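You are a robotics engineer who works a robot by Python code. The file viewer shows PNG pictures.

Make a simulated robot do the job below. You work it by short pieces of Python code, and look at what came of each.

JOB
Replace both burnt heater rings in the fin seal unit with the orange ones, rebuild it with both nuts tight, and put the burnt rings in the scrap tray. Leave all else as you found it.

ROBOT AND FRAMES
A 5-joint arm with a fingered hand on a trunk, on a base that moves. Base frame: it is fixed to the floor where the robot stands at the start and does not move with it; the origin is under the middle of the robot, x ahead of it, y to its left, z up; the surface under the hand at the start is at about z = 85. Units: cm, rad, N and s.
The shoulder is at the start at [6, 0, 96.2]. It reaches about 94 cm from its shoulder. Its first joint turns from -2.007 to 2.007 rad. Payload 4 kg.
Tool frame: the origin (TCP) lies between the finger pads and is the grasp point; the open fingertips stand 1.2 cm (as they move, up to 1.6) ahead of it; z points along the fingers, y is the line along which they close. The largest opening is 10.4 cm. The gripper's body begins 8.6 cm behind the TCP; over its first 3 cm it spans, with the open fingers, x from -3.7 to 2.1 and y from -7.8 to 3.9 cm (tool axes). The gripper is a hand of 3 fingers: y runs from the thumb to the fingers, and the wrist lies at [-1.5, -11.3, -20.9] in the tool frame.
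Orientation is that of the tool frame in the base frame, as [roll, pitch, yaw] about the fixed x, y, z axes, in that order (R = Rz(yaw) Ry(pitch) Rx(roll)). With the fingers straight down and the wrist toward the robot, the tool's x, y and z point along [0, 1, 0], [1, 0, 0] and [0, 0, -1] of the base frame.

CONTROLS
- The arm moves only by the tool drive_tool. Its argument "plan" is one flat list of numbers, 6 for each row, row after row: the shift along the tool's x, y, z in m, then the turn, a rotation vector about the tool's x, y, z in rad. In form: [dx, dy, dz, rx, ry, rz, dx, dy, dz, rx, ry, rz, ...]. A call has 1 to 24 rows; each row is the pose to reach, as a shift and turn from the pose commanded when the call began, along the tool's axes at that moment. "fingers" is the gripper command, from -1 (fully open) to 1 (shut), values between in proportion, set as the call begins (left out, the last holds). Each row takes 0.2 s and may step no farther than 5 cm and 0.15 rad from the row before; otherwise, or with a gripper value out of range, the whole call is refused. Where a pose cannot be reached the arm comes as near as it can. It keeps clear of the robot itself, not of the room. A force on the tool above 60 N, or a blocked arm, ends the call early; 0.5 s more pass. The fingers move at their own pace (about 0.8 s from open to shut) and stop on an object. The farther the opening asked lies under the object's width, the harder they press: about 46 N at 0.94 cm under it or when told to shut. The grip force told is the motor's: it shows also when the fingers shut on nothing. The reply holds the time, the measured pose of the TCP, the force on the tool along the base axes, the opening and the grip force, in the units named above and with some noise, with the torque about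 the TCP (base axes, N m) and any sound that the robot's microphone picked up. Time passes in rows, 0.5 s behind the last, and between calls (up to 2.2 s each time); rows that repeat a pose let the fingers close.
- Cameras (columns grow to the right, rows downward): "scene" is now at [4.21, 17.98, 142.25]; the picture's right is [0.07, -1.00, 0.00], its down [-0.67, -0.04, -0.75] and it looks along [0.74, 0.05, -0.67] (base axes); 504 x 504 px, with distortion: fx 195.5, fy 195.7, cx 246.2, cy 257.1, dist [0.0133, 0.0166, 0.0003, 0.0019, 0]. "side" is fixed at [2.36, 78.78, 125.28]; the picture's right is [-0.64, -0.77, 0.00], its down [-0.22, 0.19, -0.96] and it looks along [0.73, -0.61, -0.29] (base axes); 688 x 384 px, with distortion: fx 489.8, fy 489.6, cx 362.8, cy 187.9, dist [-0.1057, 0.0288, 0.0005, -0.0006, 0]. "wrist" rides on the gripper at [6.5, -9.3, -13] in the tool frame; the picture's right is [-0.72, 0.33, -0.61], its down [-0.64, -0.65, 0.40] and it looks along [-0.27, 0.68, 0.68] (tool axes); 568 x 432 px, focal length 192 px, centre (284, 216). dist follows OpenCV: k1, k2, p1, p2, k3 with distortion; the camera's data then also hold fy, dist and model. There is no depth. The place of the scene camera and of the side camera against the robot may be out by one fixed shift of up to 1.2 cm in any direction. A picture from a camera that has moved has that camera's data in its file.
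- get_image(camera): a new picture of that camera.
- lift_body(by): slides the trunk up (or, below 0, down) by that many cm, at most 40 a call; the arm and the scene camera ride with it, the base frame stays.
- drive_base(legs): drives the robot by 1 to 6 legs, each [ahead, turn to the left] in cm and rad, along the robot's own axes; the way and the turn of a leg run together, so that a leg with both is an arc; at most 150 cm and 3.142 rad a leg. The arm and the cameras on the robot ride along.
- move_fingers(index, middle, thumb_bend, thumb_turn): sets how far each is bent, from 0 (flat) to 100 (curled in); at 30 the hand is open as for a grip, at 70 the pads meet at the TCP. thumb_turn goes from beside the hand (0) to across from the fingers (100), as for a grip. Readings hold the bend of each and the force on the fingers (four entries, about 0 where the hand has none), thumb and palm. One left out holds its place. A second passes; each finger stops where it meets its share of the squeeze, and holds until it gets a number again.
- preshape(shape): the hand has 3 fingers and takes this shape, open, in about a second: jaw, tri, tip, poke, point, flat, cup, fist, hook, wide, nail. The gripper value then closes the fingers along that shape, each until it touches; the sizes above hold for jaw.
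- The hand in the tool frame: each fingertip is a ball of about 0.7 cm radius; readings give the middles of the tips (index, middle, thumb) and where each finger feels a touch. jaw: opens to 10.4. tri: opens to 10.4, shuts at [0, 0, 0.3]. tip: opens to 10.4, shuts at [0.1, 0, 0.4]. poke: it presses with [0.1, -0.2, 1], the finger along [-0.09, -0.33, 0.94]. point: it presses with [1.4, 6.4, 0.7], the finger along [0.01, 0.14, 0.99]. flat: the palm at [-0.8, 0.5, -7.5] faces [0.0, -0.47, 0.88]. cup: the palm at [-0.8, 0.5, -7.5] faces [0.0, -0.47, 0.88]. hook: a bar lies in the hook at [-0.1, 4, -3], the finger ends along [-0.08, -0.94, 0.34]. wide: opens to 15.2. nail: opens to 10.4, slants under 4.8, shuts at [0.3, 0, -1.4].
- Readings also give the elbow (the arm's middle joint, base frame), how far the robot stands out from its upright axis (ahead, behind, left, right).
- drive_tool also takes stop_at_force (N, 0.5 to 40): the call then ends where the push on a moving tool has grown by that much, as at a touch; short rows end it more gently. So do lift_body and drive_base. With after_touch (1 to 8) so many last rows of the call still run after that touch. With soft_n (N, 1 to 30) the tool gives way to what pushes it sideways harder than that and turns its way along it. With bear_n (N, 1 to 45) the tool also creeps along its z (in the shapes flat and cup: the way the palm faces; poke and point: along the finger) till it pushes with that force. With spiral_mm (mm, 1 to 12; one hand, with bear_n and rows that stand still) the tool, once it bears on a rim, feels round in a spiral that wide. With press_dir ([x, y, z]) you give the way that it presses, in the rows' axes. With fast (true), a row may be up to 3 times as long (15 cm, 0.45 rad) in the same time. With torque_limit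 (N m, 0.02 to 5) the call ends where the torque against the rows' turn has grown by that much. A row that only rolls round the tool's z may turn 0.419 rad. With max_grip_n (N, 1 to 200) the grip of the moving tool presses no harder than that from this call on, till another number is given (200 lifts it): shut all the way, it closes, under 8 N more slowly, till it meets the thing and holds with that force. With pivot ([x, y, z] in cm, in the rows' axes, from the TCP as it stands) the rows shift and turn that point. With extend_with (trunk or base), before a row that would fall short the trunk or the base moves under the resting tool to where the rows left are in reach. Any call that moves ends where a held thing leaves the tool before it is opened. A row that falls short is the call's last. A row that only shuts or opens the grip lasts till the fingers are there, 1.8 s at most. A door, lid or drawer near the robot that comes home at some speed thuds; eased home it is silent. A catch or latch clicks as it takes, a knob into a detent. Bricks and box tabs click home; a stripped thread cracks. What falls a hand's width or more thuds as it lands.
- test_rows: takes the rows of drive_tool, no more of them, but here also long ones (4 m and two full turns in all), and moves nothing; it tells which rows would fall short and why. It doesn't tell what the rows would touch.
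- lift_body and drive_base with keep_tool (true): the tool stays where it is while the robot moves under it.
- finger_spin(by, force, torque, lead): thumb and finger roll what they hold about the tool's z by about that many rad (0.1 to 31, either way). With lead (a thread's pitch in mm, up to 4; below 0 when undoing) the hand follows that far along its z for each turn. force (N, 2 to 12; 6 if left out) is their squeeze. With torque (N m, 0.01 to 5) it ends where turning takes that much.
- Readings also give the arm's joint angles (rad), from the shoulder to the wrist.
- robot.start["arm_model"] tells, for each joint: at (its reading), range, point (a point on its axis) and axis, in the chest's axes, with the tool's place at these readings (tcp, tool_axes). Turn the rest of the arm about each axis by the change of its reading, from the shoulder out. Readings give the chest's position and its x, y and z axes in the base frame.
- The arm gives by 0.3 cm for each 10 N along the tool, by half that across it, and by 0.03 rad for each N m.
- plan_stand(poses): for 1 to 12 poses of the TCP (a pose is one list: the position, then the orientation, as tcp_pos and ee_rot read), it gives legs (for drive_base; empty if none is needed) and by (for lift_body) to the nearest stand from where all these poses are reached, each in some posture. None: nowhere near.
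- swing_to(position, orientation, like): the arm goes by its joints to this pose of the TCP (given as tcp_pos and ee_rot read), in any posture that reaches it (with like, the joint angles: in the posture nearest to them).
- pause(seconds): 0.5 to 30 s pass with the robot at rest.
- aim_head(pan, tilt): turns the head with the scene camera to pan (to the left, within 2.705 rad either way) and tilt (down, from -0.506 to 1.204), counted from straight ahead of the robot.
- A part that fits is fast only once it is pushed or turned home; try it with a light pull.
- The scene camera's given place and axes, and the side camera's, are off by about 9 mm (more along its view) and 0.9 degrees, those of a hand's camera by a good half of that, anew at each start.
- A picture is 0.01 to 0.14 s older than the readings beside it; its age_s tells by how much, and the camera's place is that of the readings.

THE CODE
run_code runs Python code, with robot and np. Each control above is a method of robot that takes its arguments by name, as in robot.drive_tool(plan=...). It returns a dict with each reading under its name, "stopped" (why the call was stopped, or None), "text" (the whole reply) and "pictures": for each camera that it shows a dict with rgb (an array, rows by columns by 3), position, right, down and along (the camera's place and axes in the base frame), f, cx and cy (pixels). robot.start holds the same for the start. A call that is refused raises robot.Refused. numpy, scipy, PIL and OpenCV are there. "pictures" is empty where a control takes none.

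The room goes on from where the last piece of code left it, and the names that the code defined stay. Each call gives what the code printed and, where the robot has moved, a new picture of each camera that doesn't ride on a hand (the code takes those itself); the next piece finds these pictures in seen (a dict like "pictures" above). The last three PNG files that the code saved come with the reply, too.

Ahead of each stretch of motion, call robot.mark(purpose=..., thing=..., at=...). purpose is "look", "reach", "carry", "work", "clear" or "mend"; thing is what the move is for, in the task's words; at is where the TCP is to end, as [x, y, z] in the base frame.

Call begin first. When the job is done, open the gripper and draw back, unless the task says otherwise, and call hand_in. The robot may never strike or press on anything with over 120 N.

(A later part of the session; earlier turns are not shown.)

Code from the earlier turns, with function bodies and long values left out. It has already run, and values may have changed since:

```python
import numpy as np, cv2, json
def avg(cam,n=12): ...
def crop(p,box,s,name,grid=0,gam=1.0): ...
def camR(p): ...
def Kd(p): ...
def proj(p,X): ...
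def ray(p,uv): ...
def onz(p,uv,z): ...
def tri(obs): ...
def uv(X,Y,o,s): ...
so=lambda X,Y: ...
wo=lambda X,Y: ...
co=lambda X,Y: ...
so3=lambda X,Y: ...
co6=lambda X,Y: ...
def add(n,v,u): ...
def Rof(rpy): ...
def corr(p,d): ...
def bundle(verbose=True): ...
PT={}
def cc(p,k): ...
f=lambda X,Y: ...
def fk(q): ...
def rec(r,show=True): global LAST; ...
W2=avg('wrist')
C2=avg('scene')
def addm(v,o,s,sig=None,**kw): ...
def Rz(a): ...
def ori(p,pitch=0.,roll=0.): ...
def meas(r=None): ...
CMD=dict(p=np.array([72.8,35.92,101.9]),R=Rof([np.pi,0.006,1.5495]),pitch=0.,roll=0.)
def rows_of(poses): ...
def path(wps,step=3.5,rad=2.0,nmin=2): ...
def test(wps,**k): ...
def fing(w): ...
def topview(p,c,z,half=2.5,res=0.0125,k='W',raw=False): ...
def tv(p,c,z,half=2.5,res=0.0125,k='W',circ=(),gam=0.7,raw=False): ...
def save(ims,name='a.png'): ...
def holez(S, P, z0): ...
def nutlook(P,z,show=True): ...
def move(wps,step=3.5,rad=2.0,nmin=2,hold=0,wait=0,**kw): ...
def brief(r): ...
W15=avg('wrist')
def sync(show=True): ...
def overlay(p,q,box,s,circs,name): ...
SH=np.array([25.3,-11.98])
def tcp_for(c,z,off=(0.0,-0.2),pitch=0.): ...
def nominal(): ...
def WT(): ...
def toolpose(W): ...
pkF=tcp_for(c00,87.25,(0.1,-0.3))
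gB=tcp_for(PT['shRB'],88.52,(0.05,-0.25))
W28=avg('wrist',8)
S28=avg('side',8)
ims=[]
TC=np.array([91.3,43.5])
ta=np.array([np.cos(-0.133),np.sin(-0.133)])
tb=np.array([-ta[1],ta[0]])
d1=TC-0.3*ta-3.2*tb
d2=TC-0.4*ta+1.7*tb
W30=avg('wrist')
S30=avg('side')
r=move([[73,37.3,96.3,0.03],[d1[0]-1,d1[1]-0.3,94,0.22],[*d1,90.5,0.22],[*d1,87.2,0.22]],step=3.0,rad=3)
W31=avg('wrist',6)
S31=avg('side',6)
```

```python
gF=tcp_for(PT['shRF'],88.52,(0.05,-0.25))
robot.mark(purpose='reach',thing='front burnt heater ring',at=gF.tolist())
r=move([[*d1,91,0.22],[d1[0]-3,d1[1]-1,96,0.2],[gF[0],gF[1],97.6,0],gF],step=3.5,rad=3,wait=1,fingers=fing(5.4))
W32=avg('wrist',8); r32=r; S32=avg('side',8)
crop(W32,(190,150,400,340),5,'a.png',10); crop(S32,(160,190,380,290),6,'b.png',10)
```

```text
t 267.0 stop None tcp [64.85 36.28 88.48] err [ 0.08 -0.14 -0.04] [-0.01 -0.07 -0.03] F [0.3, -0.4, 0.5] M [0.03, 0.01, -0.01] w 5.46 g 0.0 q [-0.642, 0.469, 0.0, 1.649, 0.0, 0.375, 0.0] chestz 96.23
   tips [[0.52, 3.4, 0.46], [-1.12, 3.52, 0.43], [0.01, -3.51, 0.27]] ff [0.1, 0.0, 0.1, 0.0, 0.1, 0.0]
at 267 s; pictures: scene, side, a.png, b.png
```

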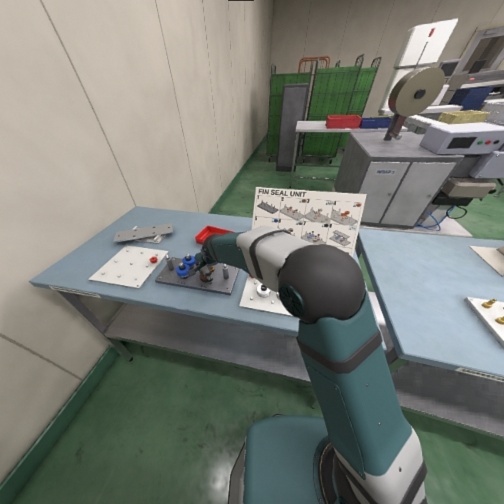

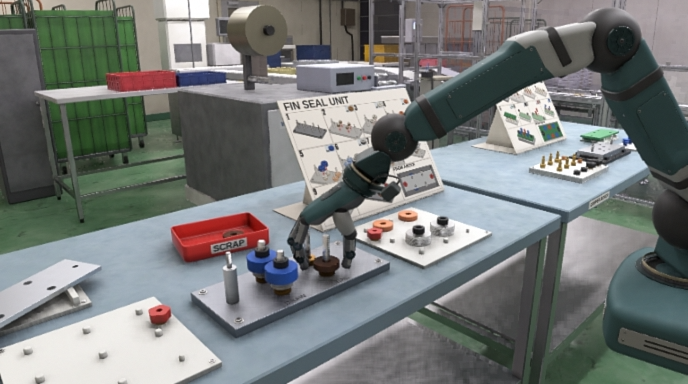

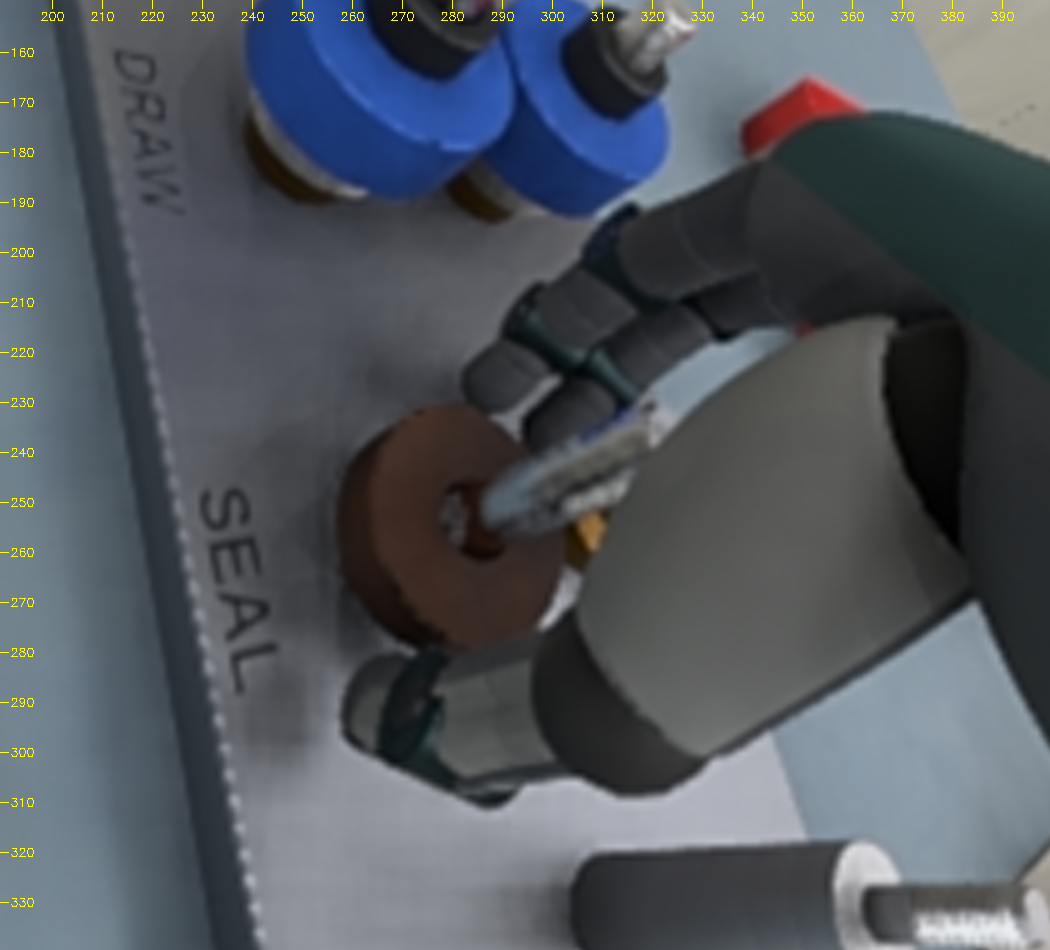

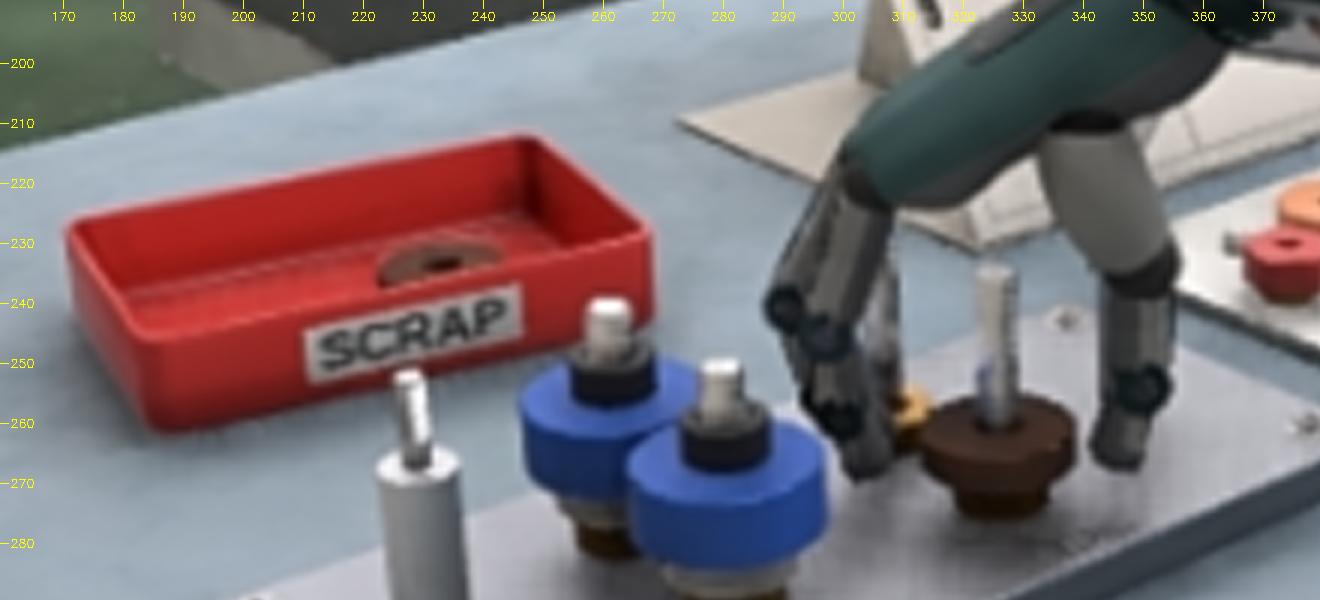

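```python
b1=onz(cc(S32,'S'),uv(443,263,(160,190),6),86.55); print(b1)
r=move([gF],nmin=1,step=5,fingers=1,max_grip_n=18)
d2=TC-0.3*ta+2.1*tb; print(d2,np.linalg.norm(d2-b1[:2]))
robot.mark(purpose='carry',thing='front burnt heater ring',at=[float(d2[0]),float(d2[1]),87.5])
r=move([gF+[0,0,6.7]],step=1.0,stop_at_force=12)
W33=avg('wrist'); S33=avg('side'); r33=r; CM33=dict(CMD)
wp=[[gF[0]+1.5,gF[1]+0.5,97.2,0.02],[d2[0]-2.5,d2[1]-1,95,0.37],[*d2,90.5,0.38],[*d2,87.55,0.38]]
if r['stopped'] is None and r['gripper_width']>2.5:
    t=robot.test_rows(plan=rows_of([(q[:3],ori(q[:3],q[3],q[4])) for q in path(wp,3.0,3)])); print(t['text'])
    if t['text'].startswith('every'):
        r=move(wp,step=3.0,rad=3)
W34=avg('wrist',6); S34=avg('side',6)
crop(W33,(190,170,370,340),5,'c.png',10);crop(W34,(150,130,400,380),4,'a.png',10); crop(S34,(160,120,400,280),5,'b.png',10)
```

```text
[90.73265123 40.73141125 86.55      ]
t 268.5 stop None tcp [64.87 36.3  88.44] err [ 0.1  -0.12 -0.08] [-0.01 -0.07 -0.03] F [0.8, 0.6, 0.0] M [0.03, 0.01, 0.0] w 3.4 g 12.2 q [-0.642, 0.469, 0.0, 1.649, 0.0, 0.375, 0.0] chestz 96.23
   tips [[0.53, 2.24, 0.39], [-1.04, 1.96, 0.32], [0.05, -3.01, 0.32]] ff [9.7, 4.2, 0.0, 0.1, 13.8, 0.0]
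   >> mean force: [0.37, 0.31, 0.29]
   >> touch: [[0.58, 1.84, 0.42], [-0.95, 1.5, 0.26], [0.0, -2.49, 0.3]]
[91.28112675 45.62123638] 4.92048933157147
t 271.7 stop None tcp [64.86 36.58 95.4 ] err [0.09 0.16 0.18] [ 0.11 -0.1  -0.03] F [0.4, 0.7, -0.6] M [0.02, 0.01, -0.01] w 3.23 g 18.1 q [-0.644, 0.403, 0.0, 1.55, 0.0, 0.543, 0.0] chestz 96.23
   tips [[0.53, 2.24, 0.39], [-1.24, 1.87, 0.46], [0.02, -2.9, 0.36]] ff [12.0, 4.7, 0.1, 0.0, 17.0, 0.1]
   >> touch: [[0.47, 1.78, 0.44], [-0.97, 1.46, 0.45], [-0.02, -2.5, 0.34]]
every row is in reach
fingertips at the last pose, as now bent (base frame): [[92.6, 47.5, 88.0], [93.5, 46.0, 87.9], [89.3, 44.0, 86.2]]
t 275.0 stop None tcp [91.25 45.58 87.7 ] err [-0.03 -0.04  0.15] [-0.1  -0.06  0.04] F [1.1, 0.2, 3.1] M [-0.07, 0.08, -0.01] w 3.32 g 17.4 q [-0.482, 1.258, 0.0, 0.424, 0.0, 0.435, -0.002] chestz 96.24
   tips [[0.59, 2.3, 0.41], [-1.17, 1.99, 0.41], [-0.02, -2.92, 0.2]] ff [9.0, 5.2, 0.1, 0.1, 18.3, 0.1]
   >> touch: [[0.57, 1.87, 0.47], [-0.87, 1.56, 0.36], [0.02, -2.57, 0.47]]
at 275 s; pictures: scene, side, c.png, a.png, b.png
```

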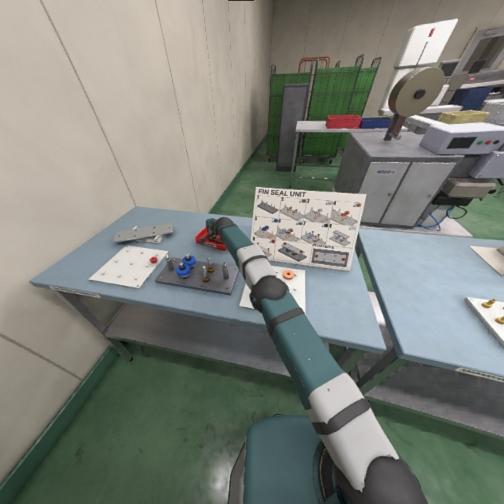

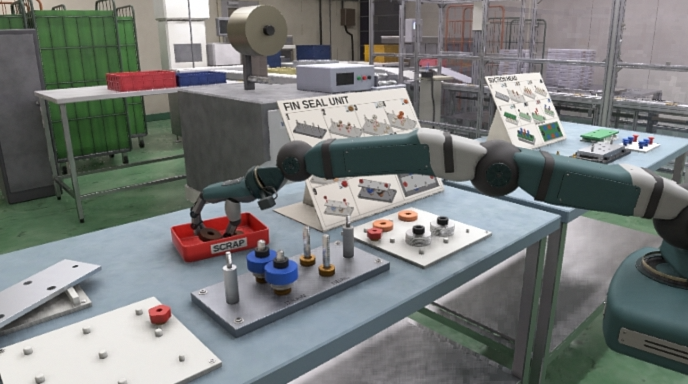

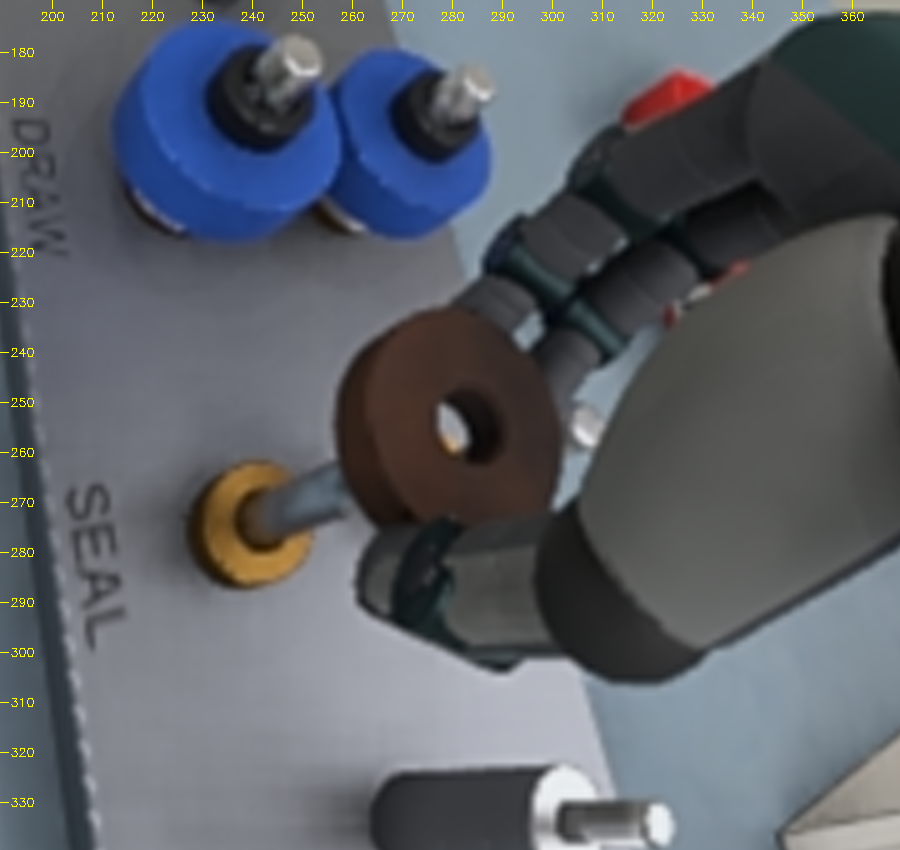

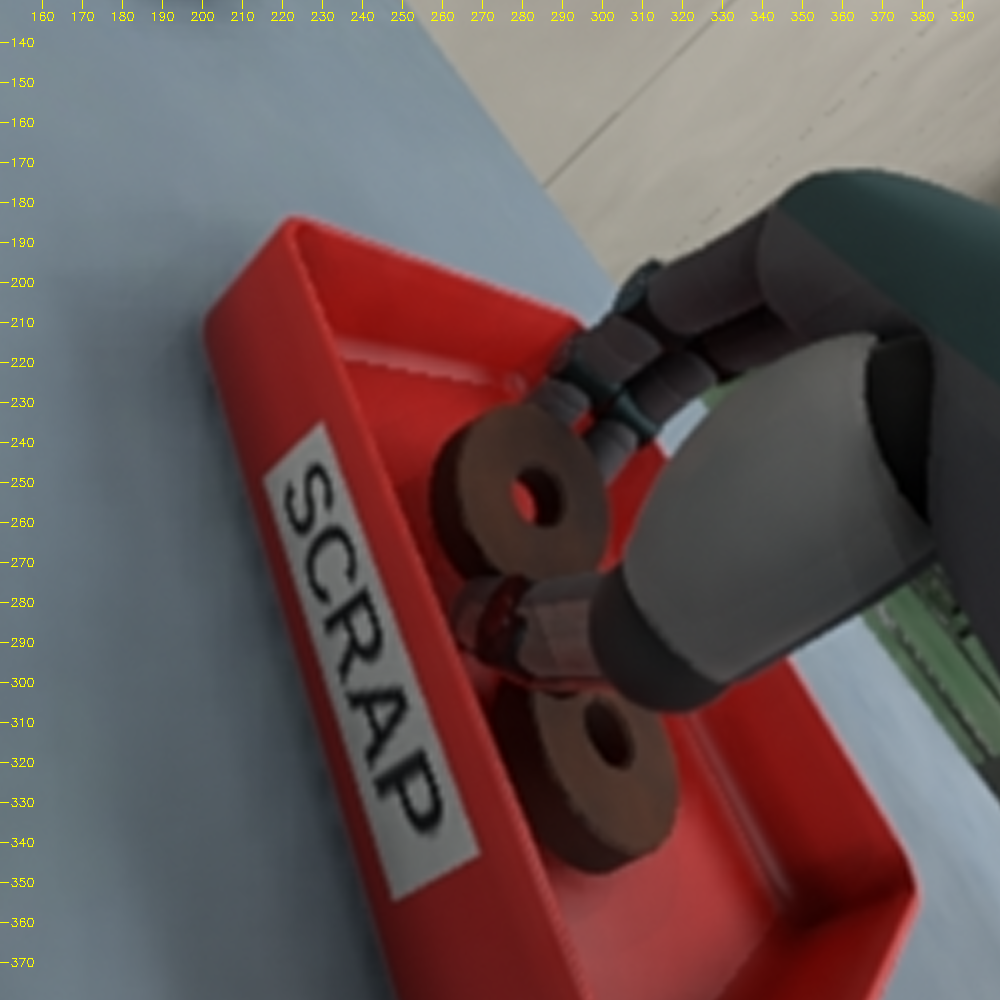

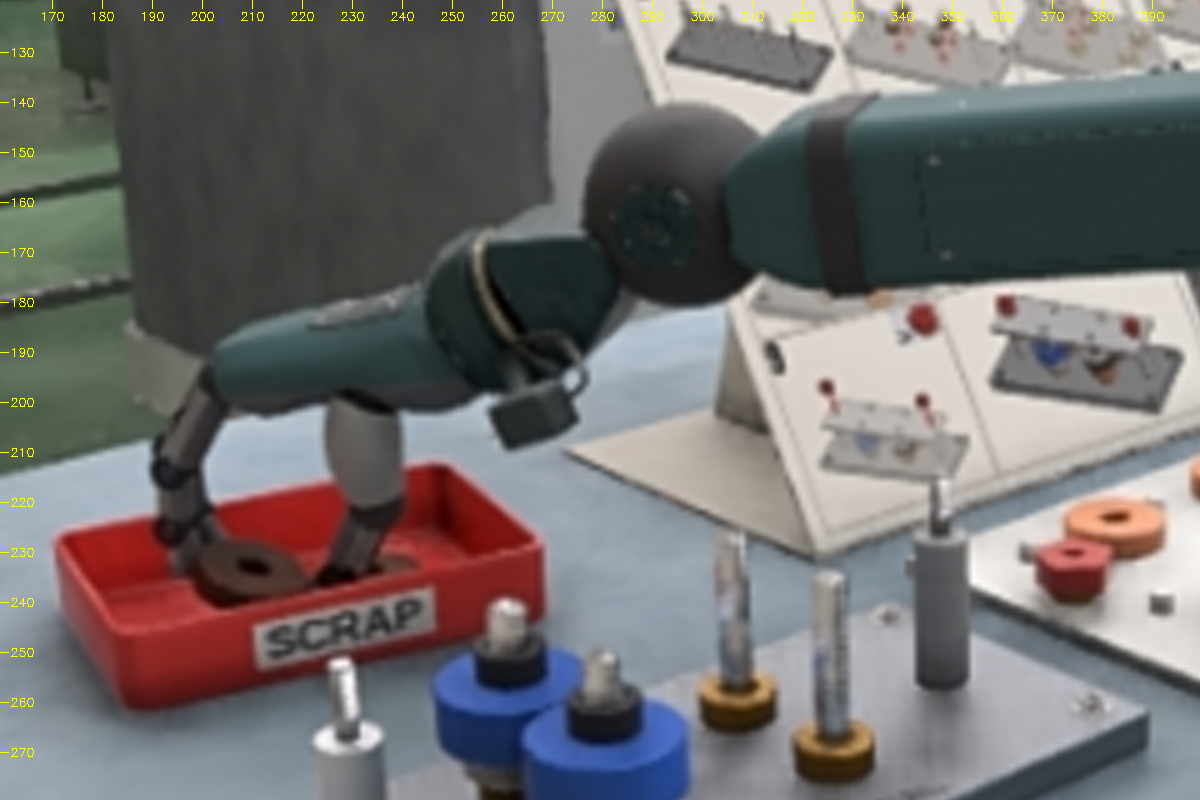

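```python
g1=tcp_for(PT['ring1'],86.75,(0.0,-0.25))
robot.mark(purpose='reach',thing='first orange heater ring',at=g1.tolist())
r=move([[*d2,88.1,0.38]],nmin=1,step=5,fingers=fing(5.2))
r=move([[*d2,91,0.38],[86,42,96,0.25],[75.5,27,97.5,0],[g1[0],g1[1],94,0],g1],step=3.3,rad=3,fingers=fing(5.4))
W35=avg('wrist',8); r35=r; S35=avg('side',8)
crop(W35,(190,170,370,340),5,'a.png',10); crop(S35,(160,180,460,290),4.5,'b.png',10)
```

```text
t 275.9 stop None tcp [91.16 45.63 87.94] err [-0.12  0.01 -0.16] [-0.14 -0.01  0.04] F [0.5, 0.6, 0.8] M [-0.02, -0.01, 0.0] w 5.16 g 0.0 q [-0.482, 1.265, 0.0, 0.396, 0.0, 0.456, -0.002] chestz 96.23
   tips [[0.58, 3.32, 0.4], [-1.07, 3.31, 0.44], [0.0, -3.61, 0.26]] ff [0.1, 0.0, 0.1, 0.1, 0.3, 0.0]
t 279.7 stop None tcp [75.25 14.38 87.  ] err [0.06 0.18 0.25] [ 0.24 -0.24 -0.2 ] F [-0.9, -0.4, 9.3] M [0.04, 0.04, -0.03] w 5.42 g 0.0 q [-0.239, 0.34, 0.0, 1.902, 0.0, 0.25, 0.003] chestz 96.2
   tips [[0.63, 3.38, 0.5], [-1.06, 3.41, 0.47], [0.0, -3.61, 0.27]] ff [2.7, 2.3, 0.1, 0.0, 4.5, 0.0]
   >> touch: [[0.99, 3.56, 1.29], [-0.77, 3.32, 1.12], [0.37, -4.08, 1.21]]
at 280 s; pictures: scene, side, a.png, b.png
```

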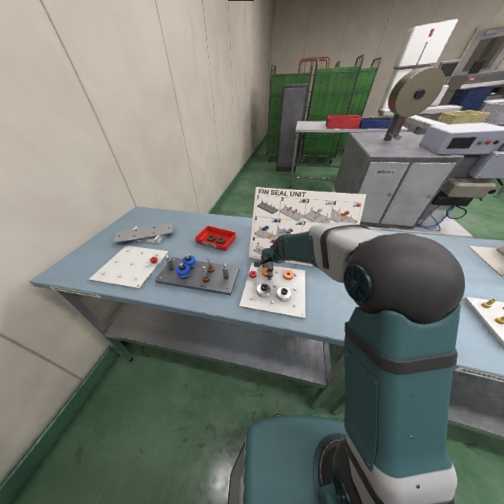

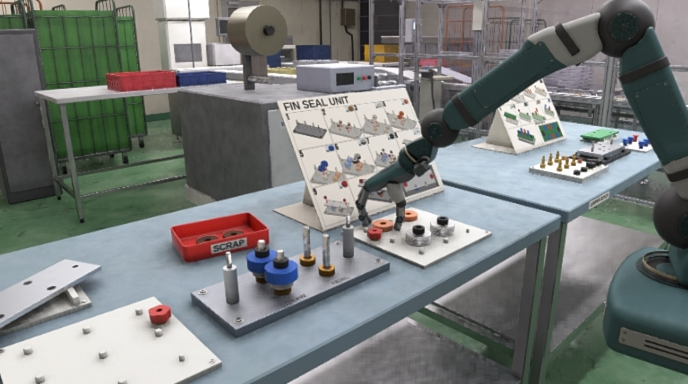

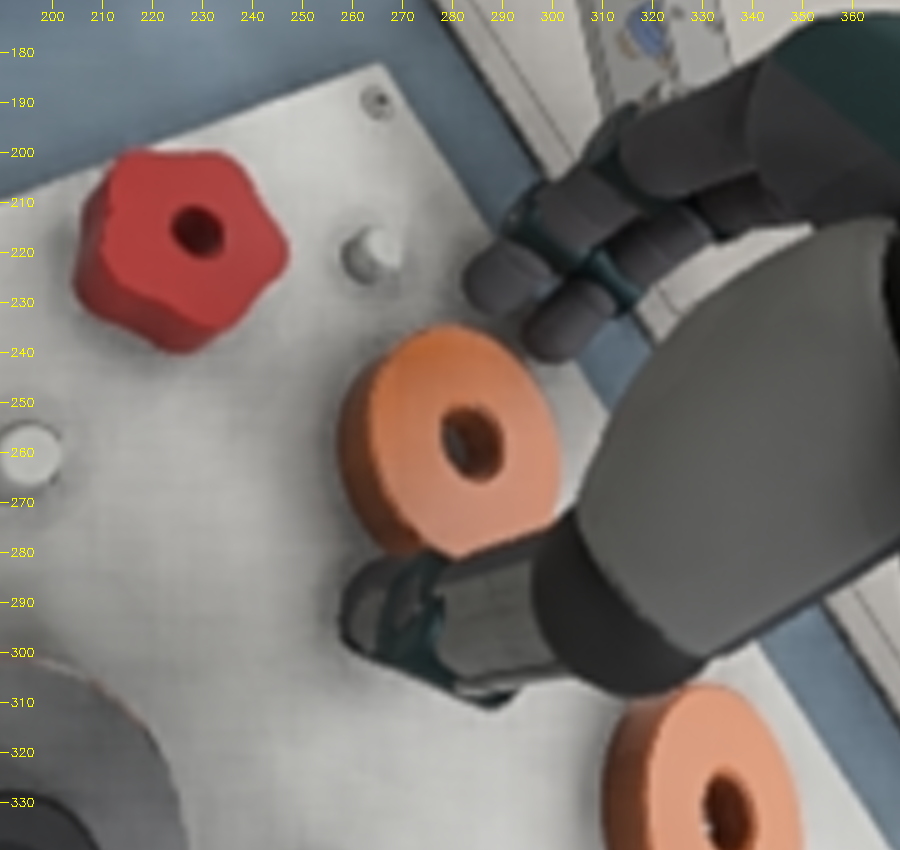

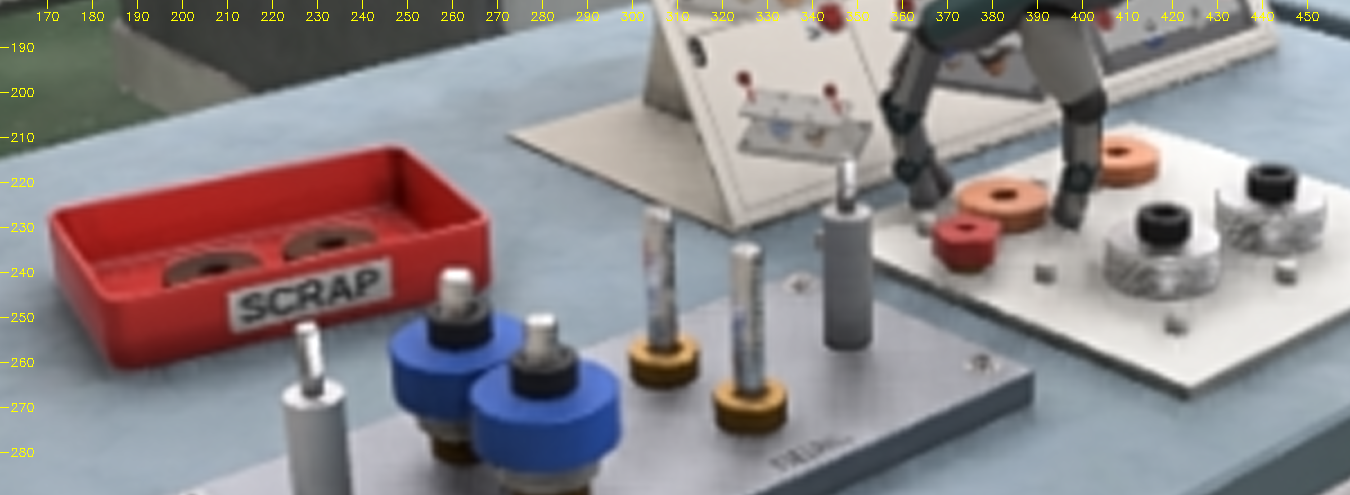

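```python
g1b=g1+np.array([0,0,0.33])-0.1*CMD['R'][:,0]-0.1*CMD['R'][:,1]
r=move([g1b],nmin=1,step=5,hold=1,fingers=1,max_grip_n=18)
W36=avg('wrist',8)
def ttv(W,c,z,half=3,res=0.0125,circ=(),gam=0.7):
    # view along the tool's z in the tool frame: up = tool +y, left = tool +x
    q=WT(); n=int(2*half/res); g=(np.arange(n)-n/2+0.5)*res
    X=np.stack([c[0]-g[None,:]+0*g[:,None],c[1]-g[:,None]+0*g[None,:],np.full((n,n),z)],-1)
    U=proj(q,X.reshape(-1,3)).reshape(n,n,2).astype(np.float32)
    im=cv2.remap(np.asarray(W['rgb'],np.float32),U[...,0],U[...,1],cv2.INTER_CUBIC)
    im=(255*(np.clip(im,0,255)/255.)**gam).astype(np.uint8).copy()
    for r_ in circ: cv2.circle(im,(n*8-8,n*8-8),int(r_/res*16),(0,255,0),1,cv2.LINE_AA,4)
    cv2.drawMarker(im,(n//2,n//2),(0,255,255),cv2.MARKER_CROSS,10,1); return im
save([ttv(W30,(0.08,-0.22),-0.25,circ=(0.72,2.15)),ttv(W33,(0.12,-0.33),-0.3,circ=(0.72,2.15)),ttv(W36,(0.08,-0.22),0.15,circ=(0.72,2.15))])
```

```text
t 280.8 stop None tcp [75.2  14.17 87.05] err [ 0.06  0.1  -0.03] [ 0.14 -0.29 -0.1 ] F [1.2, 0.3, 4.1] M [0.05, -0.08, -0.03] w 3.63 g 9.1 q [-0.236, 0.335, 0.0, 1.906, 0.0, 0.251, 0.002] chestz 96.17
   tips [[0.6, 2.45, 0.51], [-1.06, 2.35, 0.34], [0.02, -3.14, 0.33]] ff [4.4, 1.3, 0.1, 0.0, 2.3, 0.0]
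   >> touch: [[0.86, 2.4, 1.11], [-0.98, 1.7, 0.38], [0.01, -2.69, 0.51]]
at 281 s; pictures: scene, side, a.png
```

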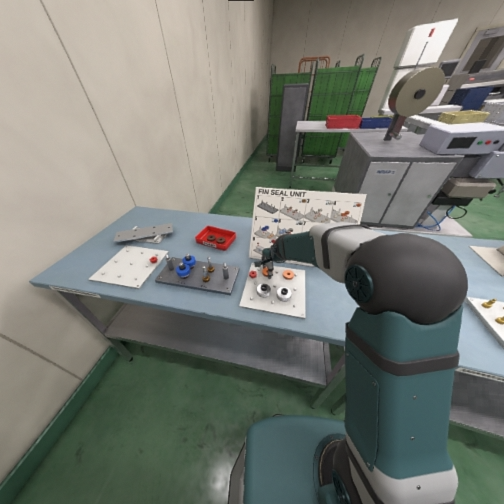

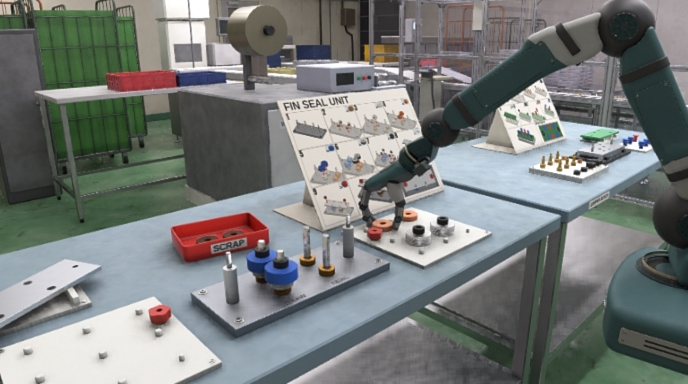

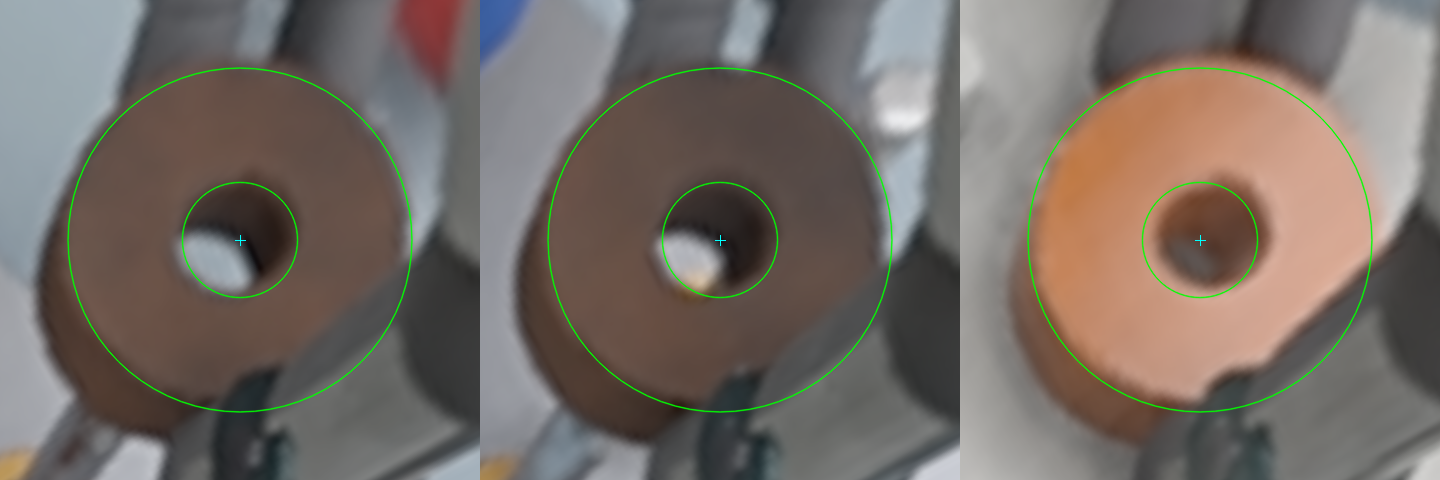

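```python
hF=tcp_for(PT['shRF'],95.4,(0.0,-0.22))
robot.mark(purpose='carry',thing='first orange heater ring',at=[float(hF[0]),float(hF[1]),89.1])
r=move([g1b+[0,0,7],[70,24,97.8],[hF[0],hF[1],97.6],hF],step=3.0,rad=2.5,wait=1,hold=1)
W37=avg('wrist'); S37=avg('side'); r37=r
crop(W37,(190,170,370,340),5,'b.png',10); crop(S37,(290,190,360,280),10,'c.png',10)
save([ttv(W37,(0.0,-0.22),0.15,circ=(0.72,2.15)),ttv(W37,(0.0,-0.22),95.4-87.6,circ=(0.6,1.35)),ttv(W33,(0.05,-0.25),95.25-87.6,circ=(0.6,1.35))])
```

```text
t 284.2 stop None tcp [64.34 36.41 95.27] err [-0.37 -0.02 -0.13] [-0.    0.23 -0.07] F [0.2, 0.4, -0.9] M [-0.02, 0.02, -0.01] w 3.5 g 12.6 q [-0.648, 0.394, 0.0, 1.56, 0.0, 0.545, 0.005] chestz 96.16
   tips [[0.73, 2.37, 0.42], [-1.06, 2.35, 0.34], [0.03, -2.92, 0.33]] ff [7.7, 5.2, 0.1, 0.0, 12.6, 0.0]
   >> touch: [[0.49, 1.92, 0.37], [-0.92, 1.72, 0.35], [-0.12, -2.32, 0.31]]
at 284 s; pictures: scene, side, b.png, c.png, a.png
```

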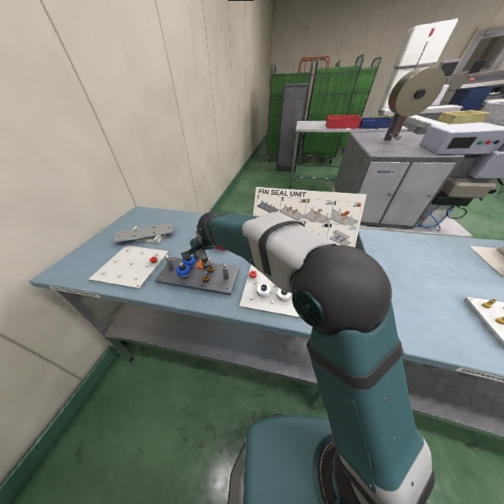

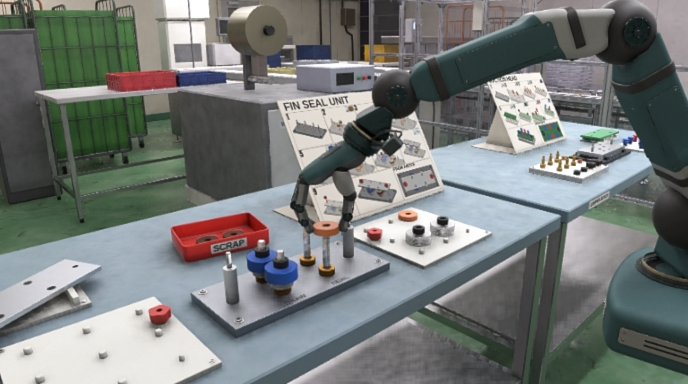

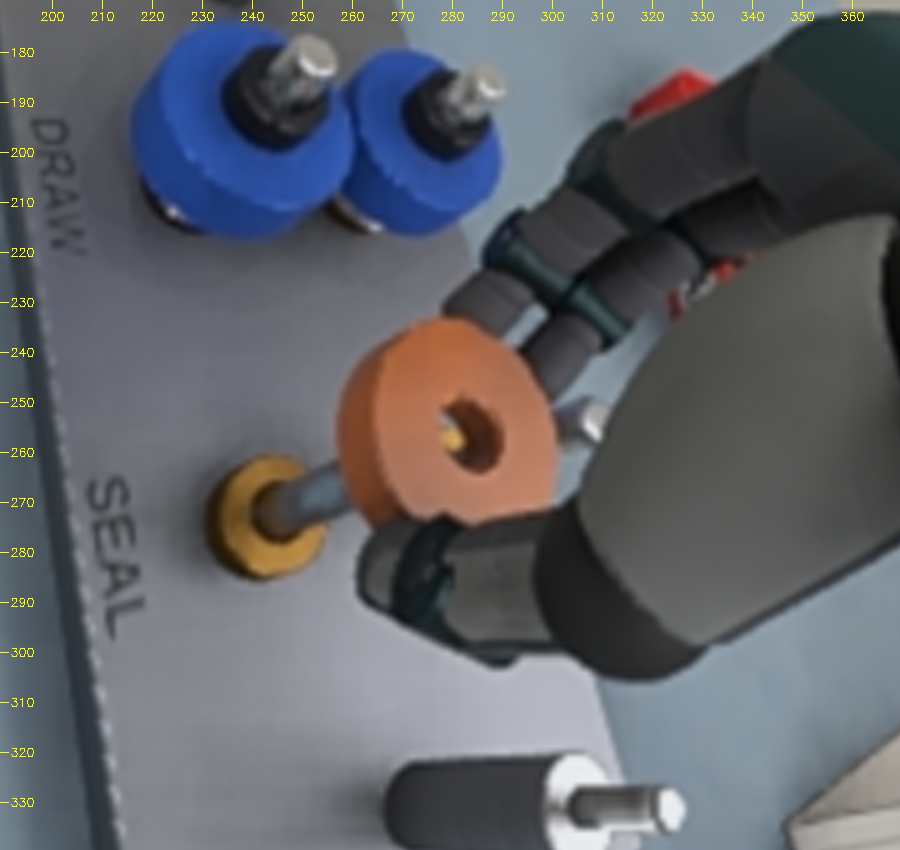

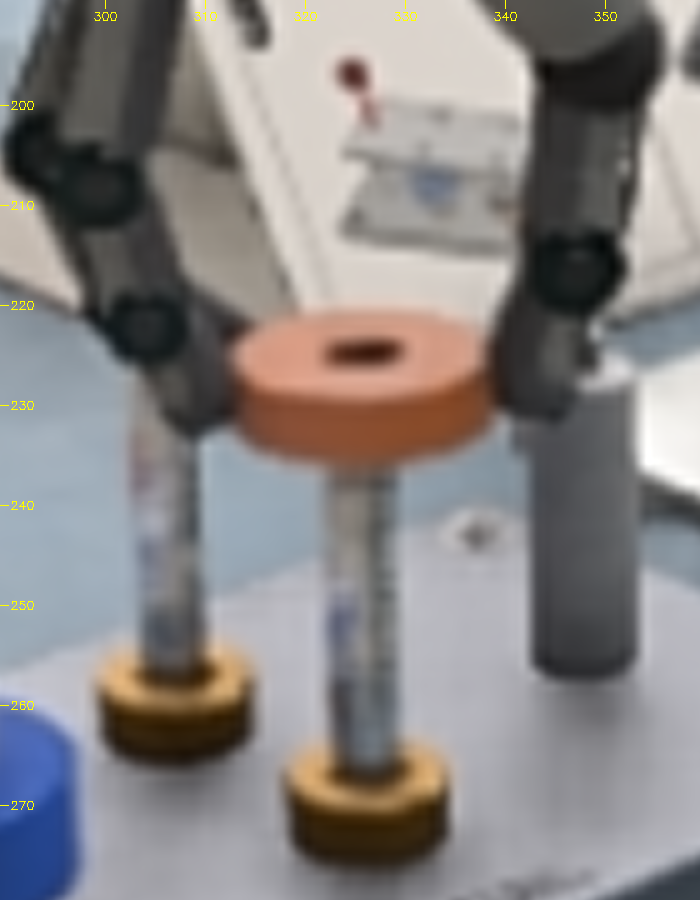

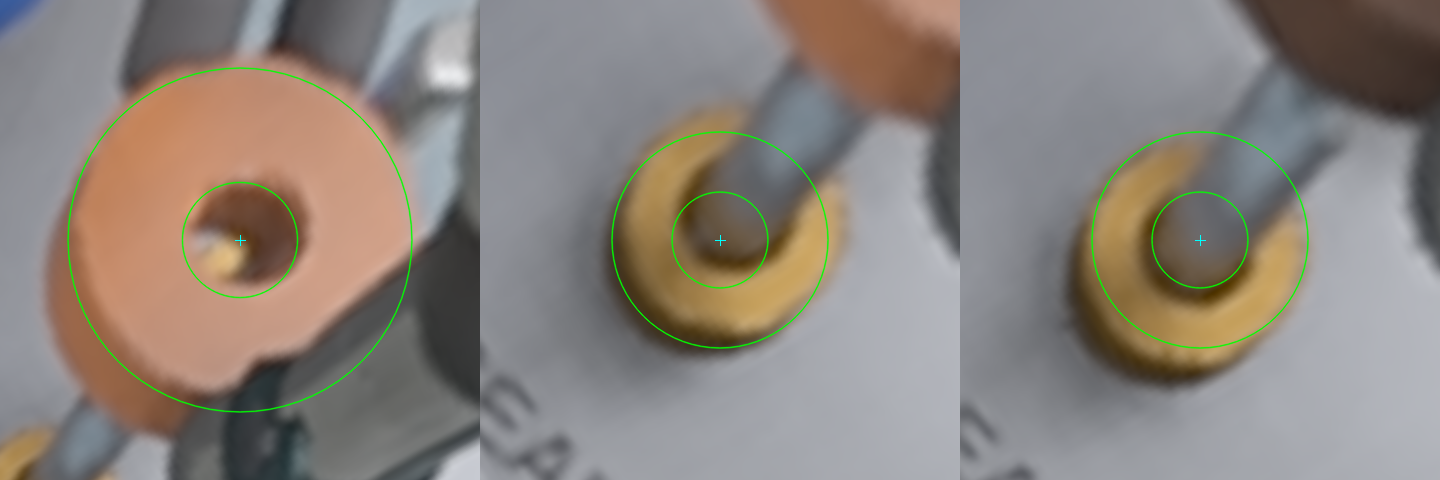

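```python
r=move([[hF[0],hF[1],88.8]],step=0.9,stop_at_force=5)
W38=avg('wrist',8); S38=avg('side',8)
crop(W38,(190,170,370,340),5,'a.png',10); crop(S38,(290,200,360,290),10,'b.png',10)
```

```text
t 287.3 stop None tcp [64.72 36.49 88.95] err [0.01 0.06 0.15] [-0.04  0.18 -0.07] F [-1.3, 0.5, 2.5] M [0.0, 0.0, -0.01] w 3.47 g 13.6 q [-0.644, 0.466, 0.0, 1.642, 0.0, 0.389, 0.002] chestz 96.17
   tips [[0.64, 2.28, 0.43], [-1.06, 2.35, 0.34], [0.03, -2.92, 0.33]] ff [7.9, 5.7, 0.1, 0.1, 13.6, 0.1]
   >> touch: [[0.55, 1.9, 0.37], [-0.99, 1.77, 0.36], [-0.03, -2.38, 0.24]]
at 287 s; pictures: scene, side, a.png, b.png
```

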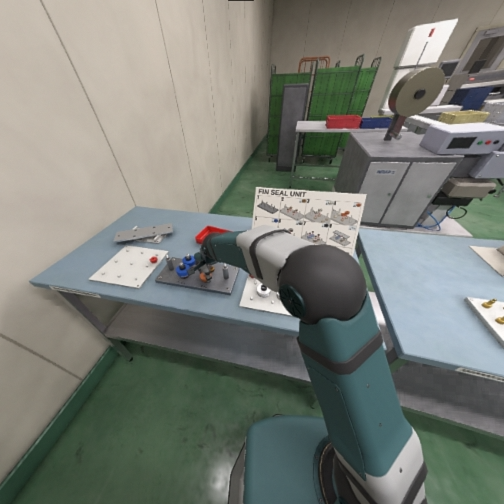

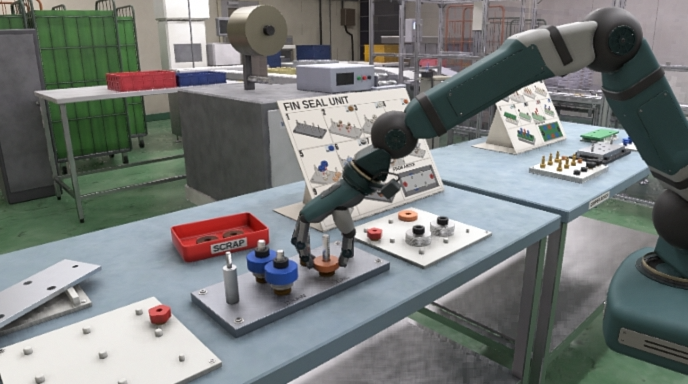

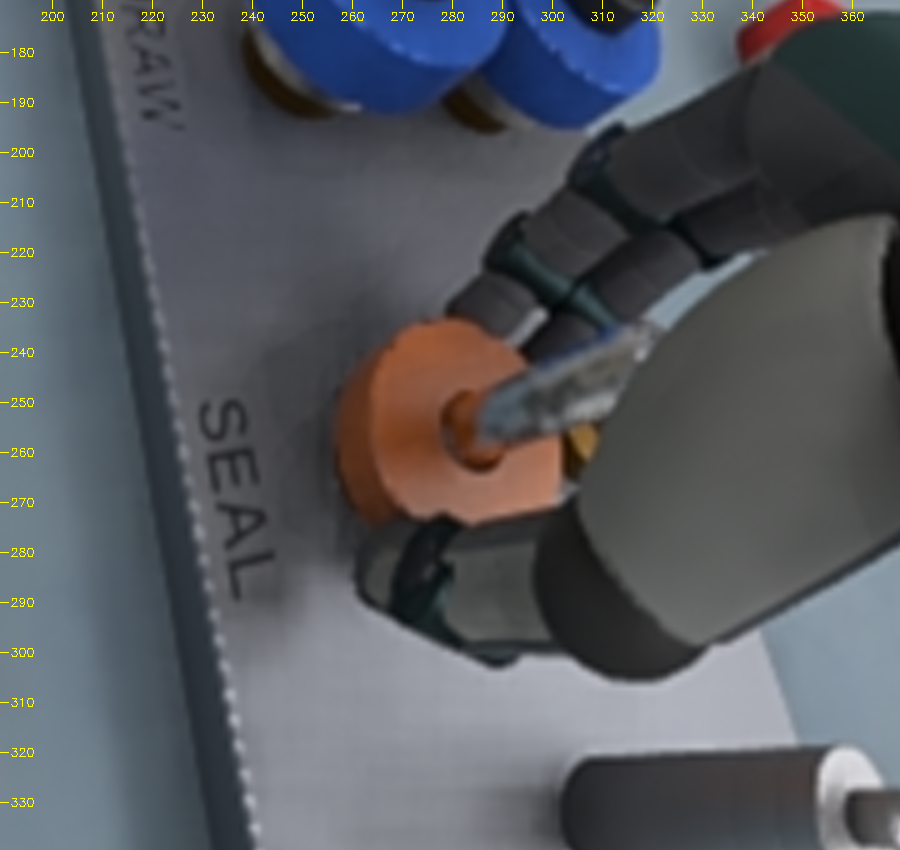

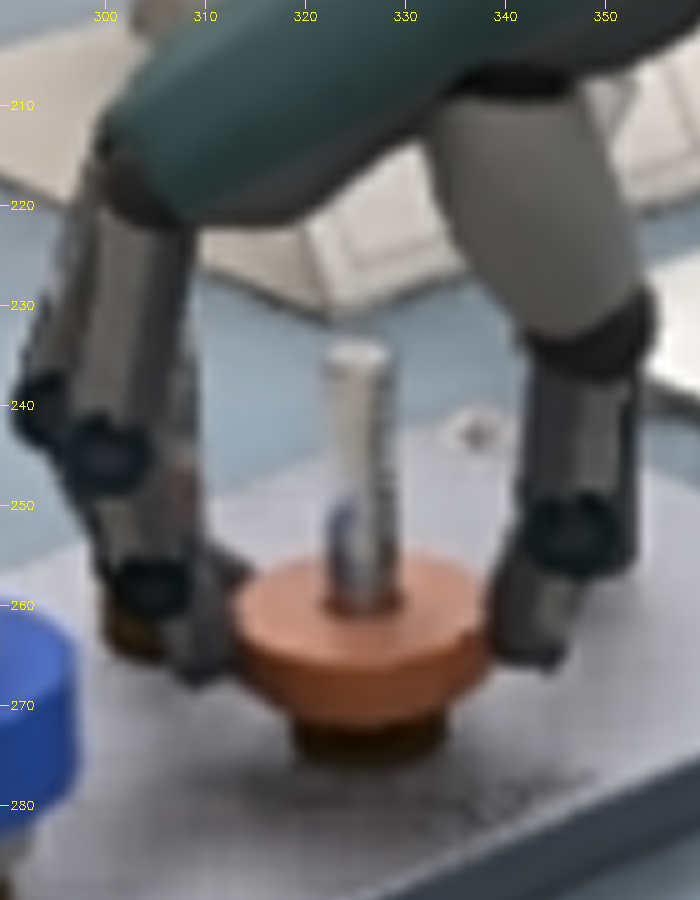

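```python
g2=tcp_for(PT['ring2'],87.0,(0.05,-0.2))
robot.mark(purpose='reach',thing='second orange heater ring',at=g2.tolist())
r=move([[hF[0],hF[1],97.6],[69,22,97.6],[g2[0],g2[1],94],g2],step=3.3,rad=2.5,wait=1,fingers=fing(5.3))
W39=avg('wrist',8); r39=r; S39=avg('side',8)
crop(W39,(190,170,370,340),5,'a.png',10); crop(S39,(280,180,470,290),7,'b.png',10)
```

```text
t 291.8 stop None tcp [75.86  5.92 87.01] err [-0.12  0.03  0.01] [-0.08 -0.12  0.12] F [-0.1, -0.4, 3.1] M [0.05, -0.05, 0.0] w 5.33 g 0.2 q [-0.091, 0.272, 0.0, 1.998, 0.0, 0.225, -0.005] chestz 96.17
   tips [[0.6, 3.23, 0.41], [-1.18, 3.36, 0.41], [-0.01, -3.55, 0.33]] ff [2.4, 0.3, 0.0, 0.1, 0.4, 0.1]
   >> touch: [[1.0, 3.51, 1.18], -, [0.45, -3.89, 1.21]]
at 292 s; pictures: scene, side, a.png, b.png
```

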